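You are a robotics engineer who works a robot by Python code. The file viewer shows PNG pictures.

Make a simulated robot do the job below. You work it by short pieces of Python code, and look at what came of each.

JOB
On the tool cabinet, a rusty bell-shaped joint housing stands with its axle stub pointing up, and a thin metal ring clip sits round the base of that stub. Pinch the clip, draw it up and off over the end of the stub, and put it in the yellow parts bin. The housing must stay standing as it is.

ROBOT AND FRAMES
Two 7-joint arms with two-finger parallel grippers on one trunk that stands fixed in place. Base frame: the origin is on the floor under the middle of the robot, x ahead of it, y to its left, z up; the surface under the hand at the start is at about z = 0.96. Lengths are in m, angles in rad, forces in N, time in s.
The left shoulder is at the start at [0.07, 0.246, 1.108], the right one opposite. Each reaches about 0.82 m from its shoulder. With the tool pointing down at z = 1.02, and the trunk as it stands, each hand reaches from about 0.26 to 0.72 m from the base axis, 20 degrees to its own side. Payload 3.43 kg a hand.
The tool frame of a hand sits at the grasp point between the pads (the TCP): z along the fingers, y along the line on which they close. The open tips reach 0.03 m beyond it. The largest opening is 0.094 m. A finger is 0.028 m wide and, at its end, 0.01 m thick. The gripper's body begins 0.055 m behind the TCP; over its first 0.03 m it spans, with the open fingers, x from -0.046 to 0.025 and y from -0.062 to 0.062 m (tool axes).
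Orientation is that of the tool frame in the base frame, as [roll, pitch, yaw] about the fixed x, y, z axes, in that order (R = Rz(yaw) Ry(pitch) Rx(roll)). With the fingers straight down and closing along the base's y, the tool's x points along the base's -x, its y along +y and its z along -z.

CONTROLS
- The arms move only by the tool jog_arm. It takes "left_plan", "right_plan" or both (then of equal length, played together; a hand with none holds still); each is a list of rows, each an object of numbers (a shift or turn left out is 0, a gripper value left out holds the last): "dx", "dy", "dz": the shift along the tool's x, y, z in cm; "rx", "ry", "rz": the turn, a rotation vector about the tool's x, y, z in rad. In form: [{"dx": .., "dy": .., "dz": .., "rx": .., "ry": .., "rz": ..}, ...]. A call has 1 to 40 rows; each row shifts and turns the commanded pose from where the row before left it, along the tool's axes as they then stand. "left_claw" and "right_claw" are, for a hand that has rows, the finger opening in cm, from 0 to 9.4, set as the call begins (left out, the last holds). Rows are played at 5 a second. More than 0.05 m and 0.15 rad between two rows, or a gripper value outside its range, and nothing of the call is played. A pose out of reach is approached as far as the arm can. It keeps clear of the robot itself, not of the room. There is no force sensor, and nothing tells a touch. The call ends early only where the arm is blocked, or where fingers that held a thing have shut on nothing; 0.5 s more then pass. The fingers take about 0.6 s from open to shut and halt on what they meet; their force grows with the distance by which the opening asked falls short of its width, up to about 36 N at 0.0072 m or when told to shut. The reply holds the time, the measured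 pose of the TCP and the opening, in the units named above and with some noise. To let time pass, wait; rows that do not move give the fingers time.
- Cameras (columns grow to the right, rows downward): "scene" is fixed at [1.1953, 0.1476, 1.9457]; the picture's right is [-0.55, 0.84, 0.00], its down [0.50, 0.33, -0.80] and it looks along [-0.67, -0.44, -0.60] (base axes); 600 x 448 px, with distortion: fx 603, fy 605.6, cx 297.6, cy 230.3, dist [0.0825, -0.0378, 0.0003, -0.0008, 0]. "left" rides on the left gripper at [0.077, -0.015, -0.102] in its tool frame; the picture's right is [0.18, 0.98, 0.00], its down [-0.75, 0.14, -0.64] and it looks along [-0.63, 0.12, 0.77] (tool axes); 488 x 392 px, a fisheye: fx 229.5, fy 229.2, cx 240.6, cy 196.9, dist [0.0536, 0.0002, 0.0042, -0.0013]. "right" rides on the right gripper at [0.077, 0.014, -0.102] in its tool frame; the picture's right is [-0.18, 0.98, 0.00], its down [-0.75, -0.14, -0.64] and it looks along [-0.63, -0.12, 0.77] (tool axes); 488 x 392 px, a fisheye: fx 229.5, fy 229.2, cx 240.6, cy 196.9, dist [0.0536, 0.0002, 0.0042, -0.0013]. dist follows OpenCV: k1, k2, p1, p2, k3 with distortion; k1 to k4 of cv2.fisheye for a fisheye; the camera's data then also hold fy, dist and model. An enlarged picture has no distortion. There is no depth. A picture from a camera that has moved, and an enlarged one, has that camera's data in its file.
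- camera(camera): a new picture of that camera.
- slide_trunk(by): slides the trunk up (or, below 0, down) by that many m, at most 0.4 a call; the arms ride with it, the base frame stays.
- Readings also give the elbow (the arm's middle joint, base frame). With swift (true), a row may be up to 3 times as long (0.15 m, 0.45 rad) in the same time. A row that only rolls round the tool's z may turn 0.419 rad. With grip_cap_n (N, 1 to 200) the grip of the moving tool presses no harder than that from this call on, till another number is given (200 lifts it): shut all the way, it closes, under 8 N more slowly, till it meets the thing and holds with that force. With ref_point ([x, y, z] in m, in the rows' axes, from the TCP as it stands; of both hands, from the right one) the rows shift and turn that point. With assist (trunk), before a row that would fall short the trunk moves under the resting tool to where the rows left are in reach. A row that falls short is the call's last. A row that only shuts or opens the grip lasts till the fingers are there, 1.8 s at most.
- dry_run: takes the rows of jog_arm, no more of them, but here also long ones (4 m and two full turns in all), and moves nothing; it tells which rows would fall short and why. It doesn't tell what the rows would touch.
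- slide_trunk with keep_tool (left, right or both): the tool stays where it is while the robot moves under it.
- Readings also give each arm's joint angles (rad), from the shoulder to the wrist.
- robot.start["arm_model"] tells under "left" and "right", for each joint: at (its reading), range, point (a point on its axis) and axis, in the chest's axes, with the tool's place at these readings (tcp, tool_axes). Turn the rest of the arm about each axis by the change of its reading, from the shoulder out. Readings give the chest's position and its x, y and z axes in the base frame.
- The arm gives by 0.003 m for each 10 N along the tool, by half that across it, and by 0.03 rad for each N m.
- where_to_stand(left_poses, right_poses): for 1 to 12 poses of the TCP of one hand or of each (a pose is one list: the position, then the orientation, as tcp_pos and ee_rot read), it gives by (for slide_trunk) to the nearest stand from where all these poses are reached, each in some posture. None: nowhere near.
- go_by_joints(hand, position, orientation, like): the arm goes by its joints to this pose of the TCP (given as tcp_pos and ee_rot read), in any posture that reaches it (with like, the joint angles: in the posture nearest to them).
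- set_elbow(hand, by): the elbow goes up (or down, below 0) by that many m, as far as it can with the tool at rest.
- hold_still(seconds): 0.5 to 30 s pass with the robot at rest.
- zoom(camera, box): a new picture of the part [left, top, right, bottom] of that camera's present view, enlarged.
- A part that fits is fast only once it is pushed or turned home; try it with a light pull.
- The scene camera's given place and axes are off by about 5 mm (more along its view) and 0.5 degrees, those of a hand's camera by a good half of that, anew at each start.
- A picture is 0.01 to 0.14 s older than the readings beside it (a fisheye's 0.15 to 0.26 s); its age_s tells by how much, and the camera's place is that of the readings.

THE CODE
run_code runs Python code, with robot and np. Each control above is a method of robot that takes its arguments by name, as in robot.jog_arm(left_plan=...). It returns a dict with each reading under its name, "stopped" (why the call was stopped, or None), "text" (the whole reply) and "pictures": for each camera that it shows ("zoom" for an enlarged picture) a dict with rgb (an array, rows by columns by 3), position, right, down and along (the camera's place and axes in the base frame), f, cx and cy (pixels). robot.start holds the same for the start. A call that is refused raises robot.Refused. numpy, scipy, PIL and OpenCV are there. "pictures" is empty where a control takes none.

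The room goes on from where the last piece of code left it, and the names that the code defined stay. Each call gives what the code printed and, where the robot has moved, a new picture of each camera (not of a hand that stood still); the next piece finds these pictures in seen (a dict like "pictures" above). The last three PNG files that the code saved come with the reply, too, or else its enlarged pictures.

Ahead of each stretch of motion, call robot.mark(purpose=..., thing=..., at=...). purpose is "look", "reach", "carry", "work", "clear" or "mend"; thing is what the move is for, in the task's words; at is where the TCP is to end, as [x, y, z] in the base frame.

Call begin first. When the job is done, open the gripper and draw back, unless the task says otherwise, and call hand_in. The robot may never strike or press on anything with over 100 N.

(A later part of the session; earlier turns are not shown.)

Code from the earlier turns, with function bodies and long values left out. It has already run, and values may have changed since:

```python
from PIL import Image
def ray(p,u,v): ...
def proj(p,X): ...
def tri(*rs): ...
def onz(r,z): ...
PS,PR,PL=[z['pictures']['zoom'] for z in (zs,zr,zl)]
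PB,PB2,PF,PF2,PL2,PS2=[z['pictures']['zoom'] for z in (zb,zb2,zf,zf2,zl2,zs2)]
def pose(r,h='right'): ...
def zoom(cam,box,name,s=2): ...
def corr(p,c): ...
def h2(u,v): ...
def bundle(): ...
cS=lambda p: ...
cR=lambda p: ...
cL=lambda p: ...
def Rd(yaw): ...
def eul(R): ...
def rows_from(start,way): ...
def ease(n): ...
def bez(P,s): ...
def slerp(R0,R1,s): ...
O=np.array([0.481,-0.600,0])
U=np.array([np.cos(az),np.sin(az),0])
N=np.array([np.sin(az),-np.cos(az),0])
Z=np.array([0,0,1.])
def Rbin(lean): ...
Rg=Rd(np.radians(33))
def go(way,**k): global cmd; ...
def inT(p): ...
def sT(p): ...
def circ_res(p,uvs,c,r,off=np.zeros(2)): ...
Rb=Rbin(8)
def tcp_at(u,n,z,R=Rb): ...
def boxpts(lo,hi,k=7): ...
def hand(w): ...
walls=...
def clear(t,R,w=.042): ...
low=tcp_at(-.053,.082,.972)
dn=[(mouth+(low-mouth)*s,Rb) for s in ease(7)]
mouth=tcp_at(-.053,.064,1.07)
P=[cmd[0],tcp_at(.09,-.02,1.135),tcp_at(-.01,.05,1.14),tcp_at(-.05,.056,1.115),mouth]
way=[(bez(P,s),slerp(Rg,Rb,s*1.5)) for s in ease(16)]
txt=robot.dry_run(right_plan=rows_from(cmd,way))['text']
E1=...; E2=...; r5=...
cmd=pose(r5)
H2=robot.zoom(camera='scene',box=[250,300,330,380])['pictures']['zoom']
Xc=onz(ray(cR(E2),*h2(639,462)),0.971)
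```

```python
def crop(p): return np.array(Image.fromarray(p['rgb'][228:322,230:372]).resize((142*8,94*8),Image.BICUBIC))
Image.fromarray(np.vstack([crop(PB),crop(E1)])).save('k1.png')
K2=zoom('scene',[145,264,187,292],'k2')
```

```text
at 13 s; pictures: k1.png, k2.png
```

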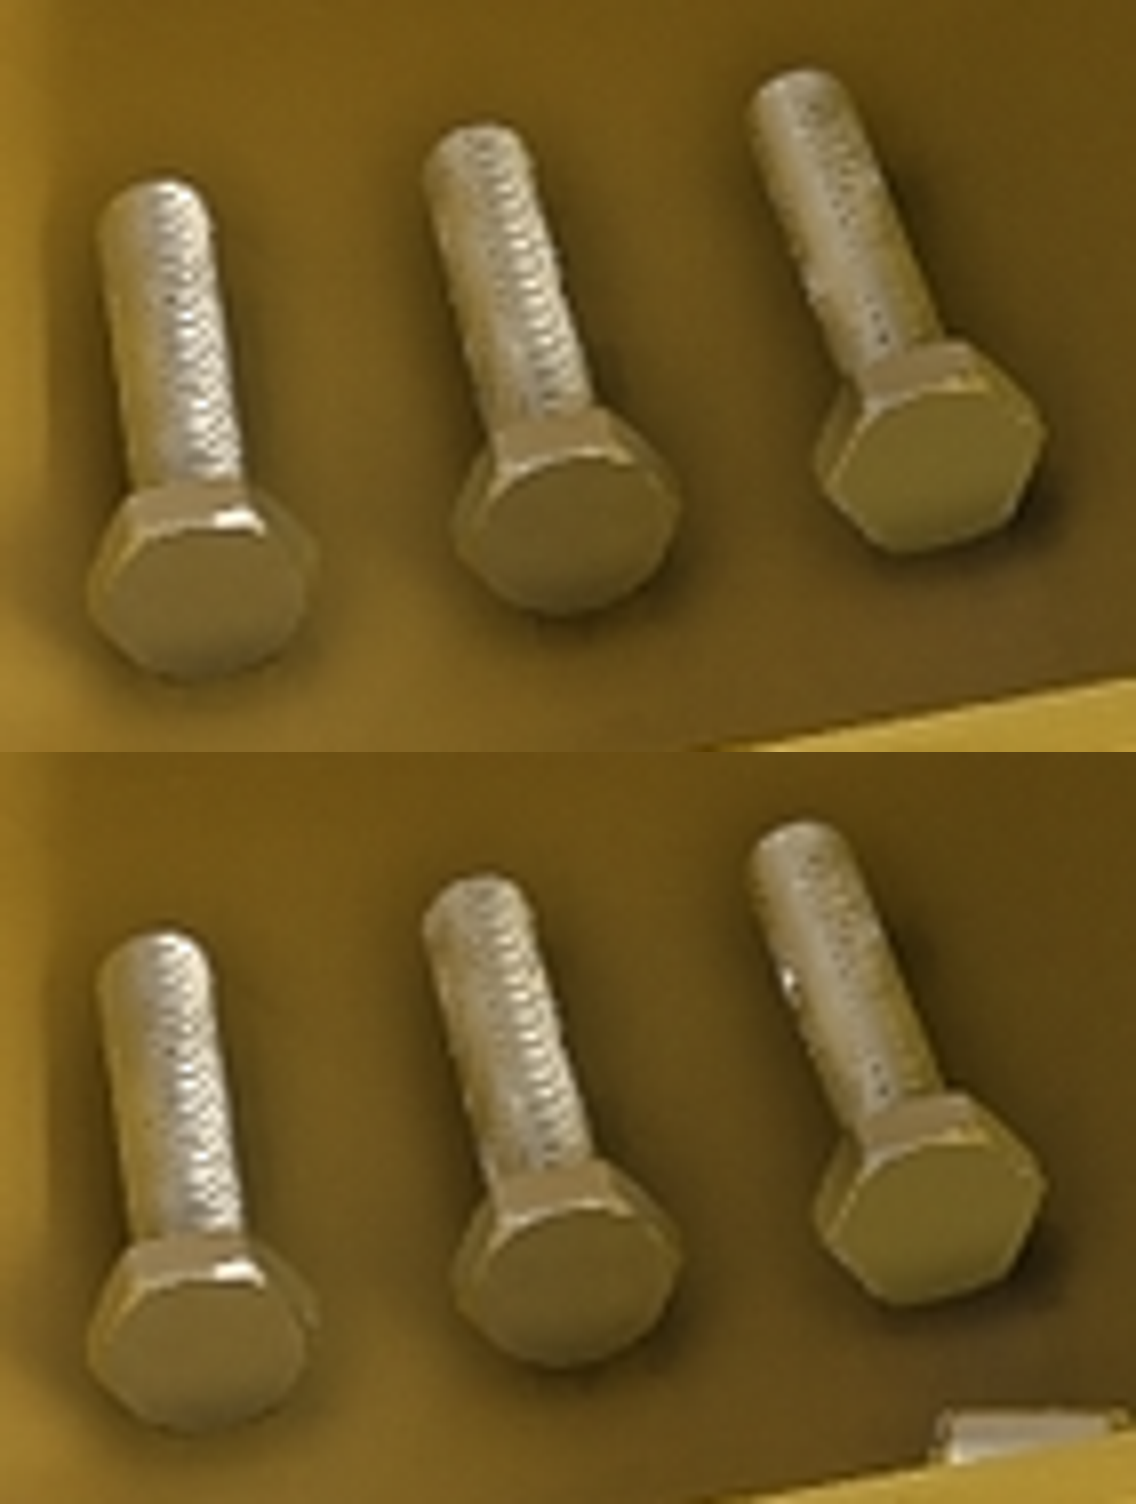

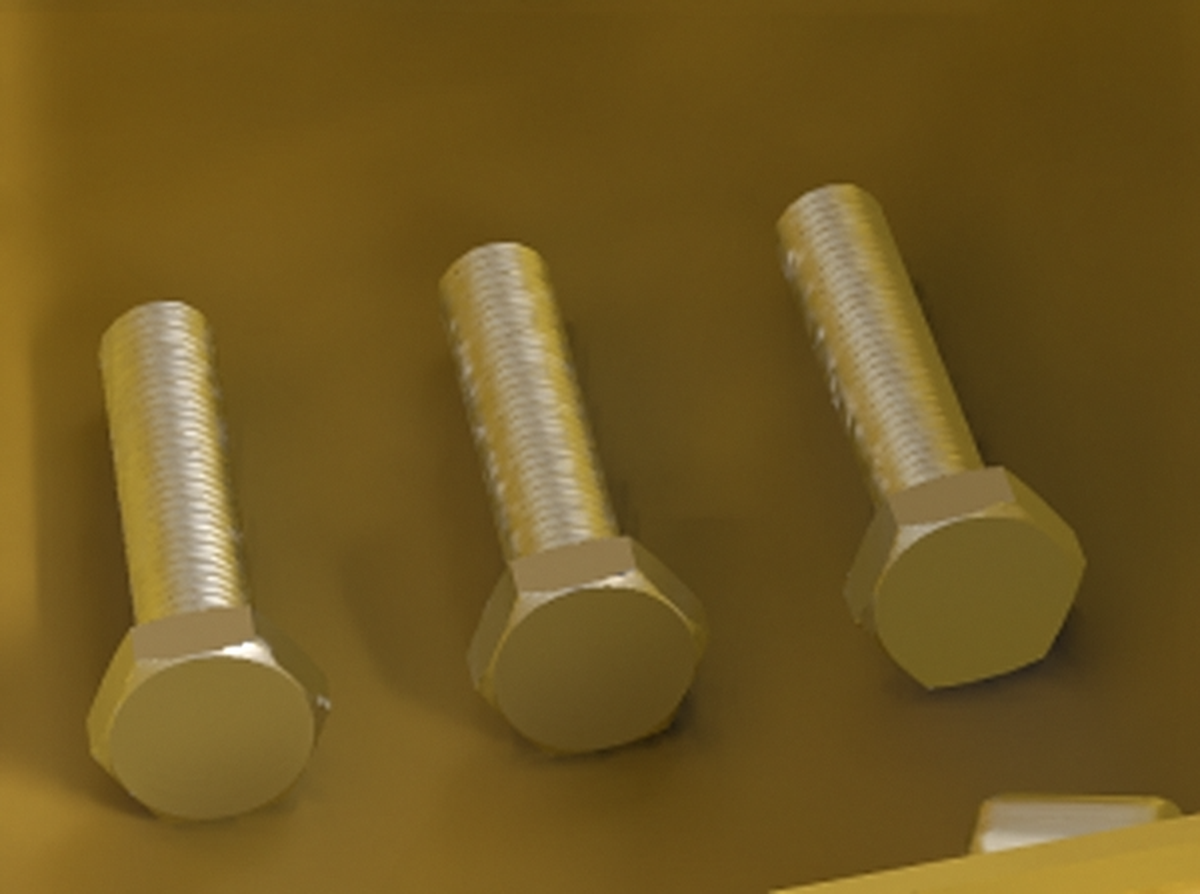

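```python
a,Ra=cmd; end=a-.13*N+.01*U+.10*Z
way=[(bez([a,a-.025*N+.06*Z,end],s),Ra) for s in ease(7)]
txt=robot.dry_run(right_plan=rows_from(cmd,way))['text']; print(txt,[round(clear(t,R,.08),3) for t,R in way])
if txt.startswith('every row'):
    robot.mark(purpose='clear',thing='yellow parts bin',at=list(map(float,end)))
    r6=go(way,right_claw=8.0)
    M1=zoom('right',[70,30,250,200],'m1')
    M2=zoom('scene',[100,200,330,390],'m2')
```

```text
every row is in reach [np.float64(0.011), np.float64(0.028), np.float64(0.049), np.float64(0.072), np.float64(0.095), np.float64(0.113), np.float64(0.121)]
None 14.5 tcp [0.4006, -0.5758, 1.2273] [-3.001, 0.002, -2.299] w 0.0801 cmd [ 0.401  -0.574   1.2261] [-3.001  0.002 -2.299] [2.96, 0.197, -0.752, 1.281, 2.594, 1.749, 0.988] [0.0008, -0.0003, 1.107]
at 15 s; pictures: scene, right, m1.png, m2.png
```

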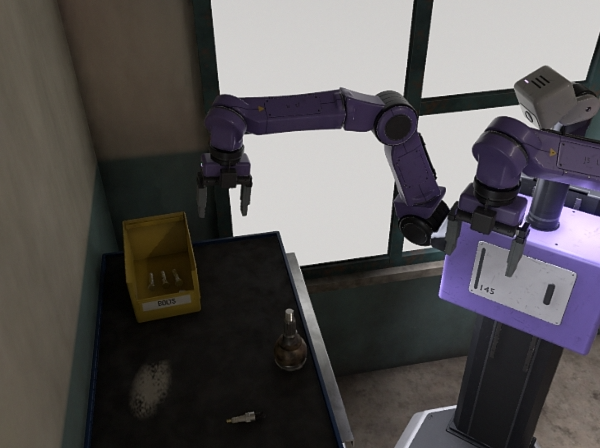

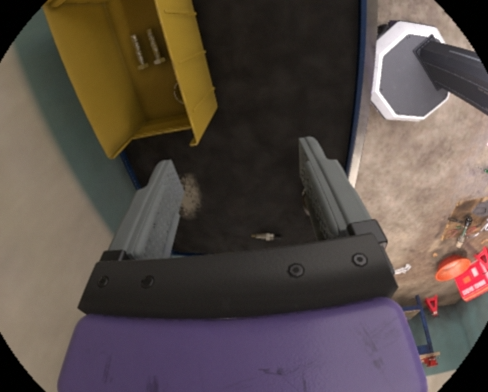

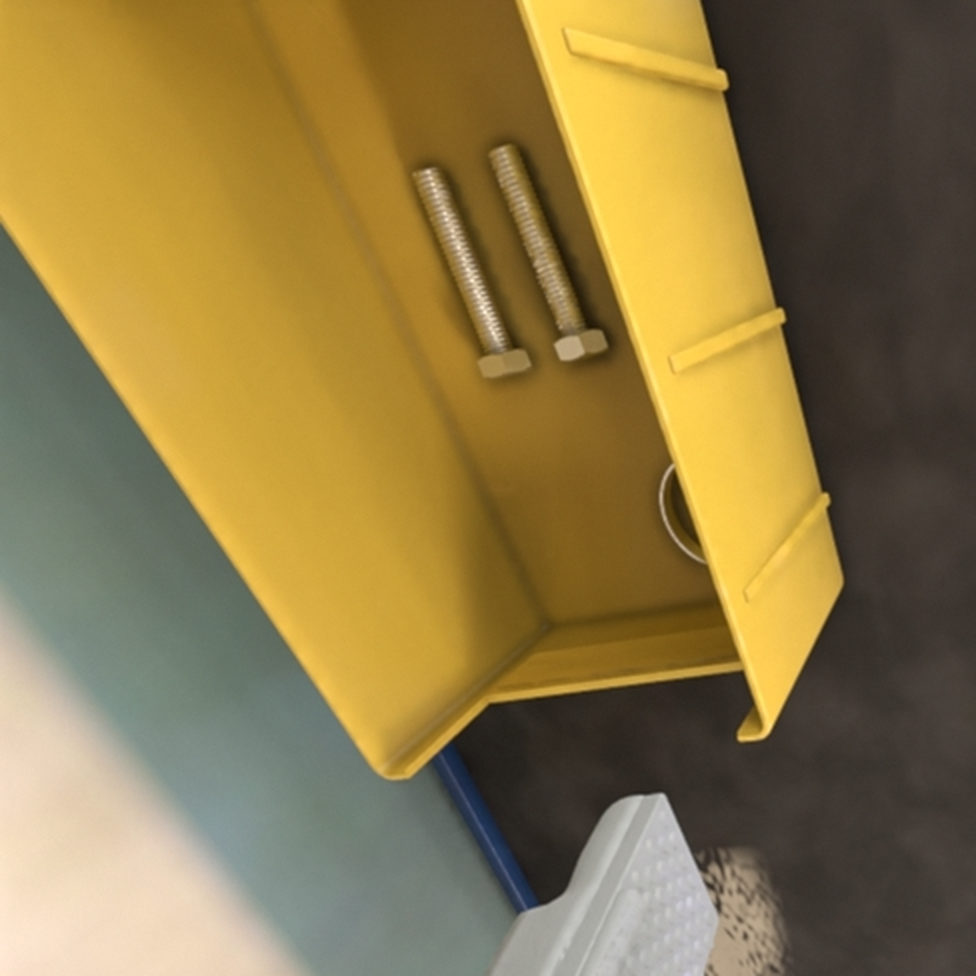

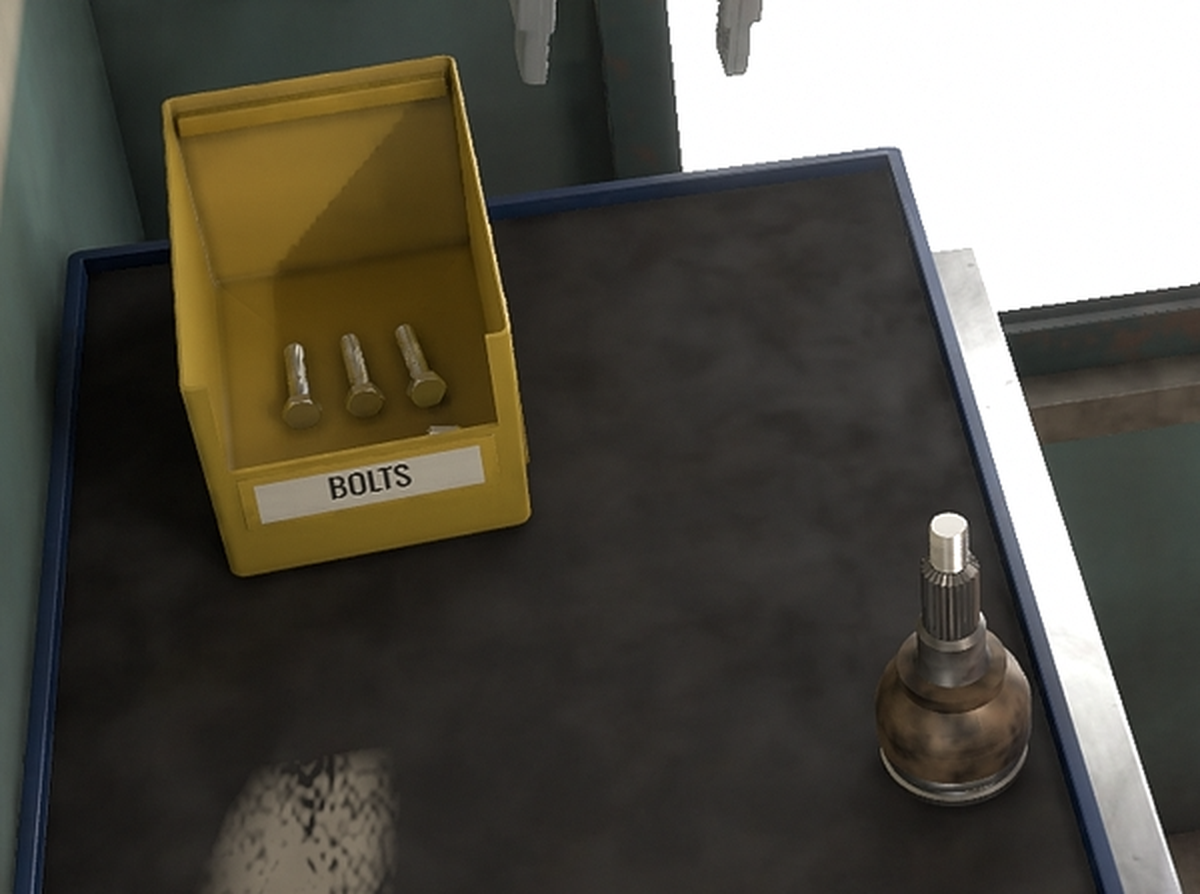

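Request:
hand_in()

```text
Handed in.
```

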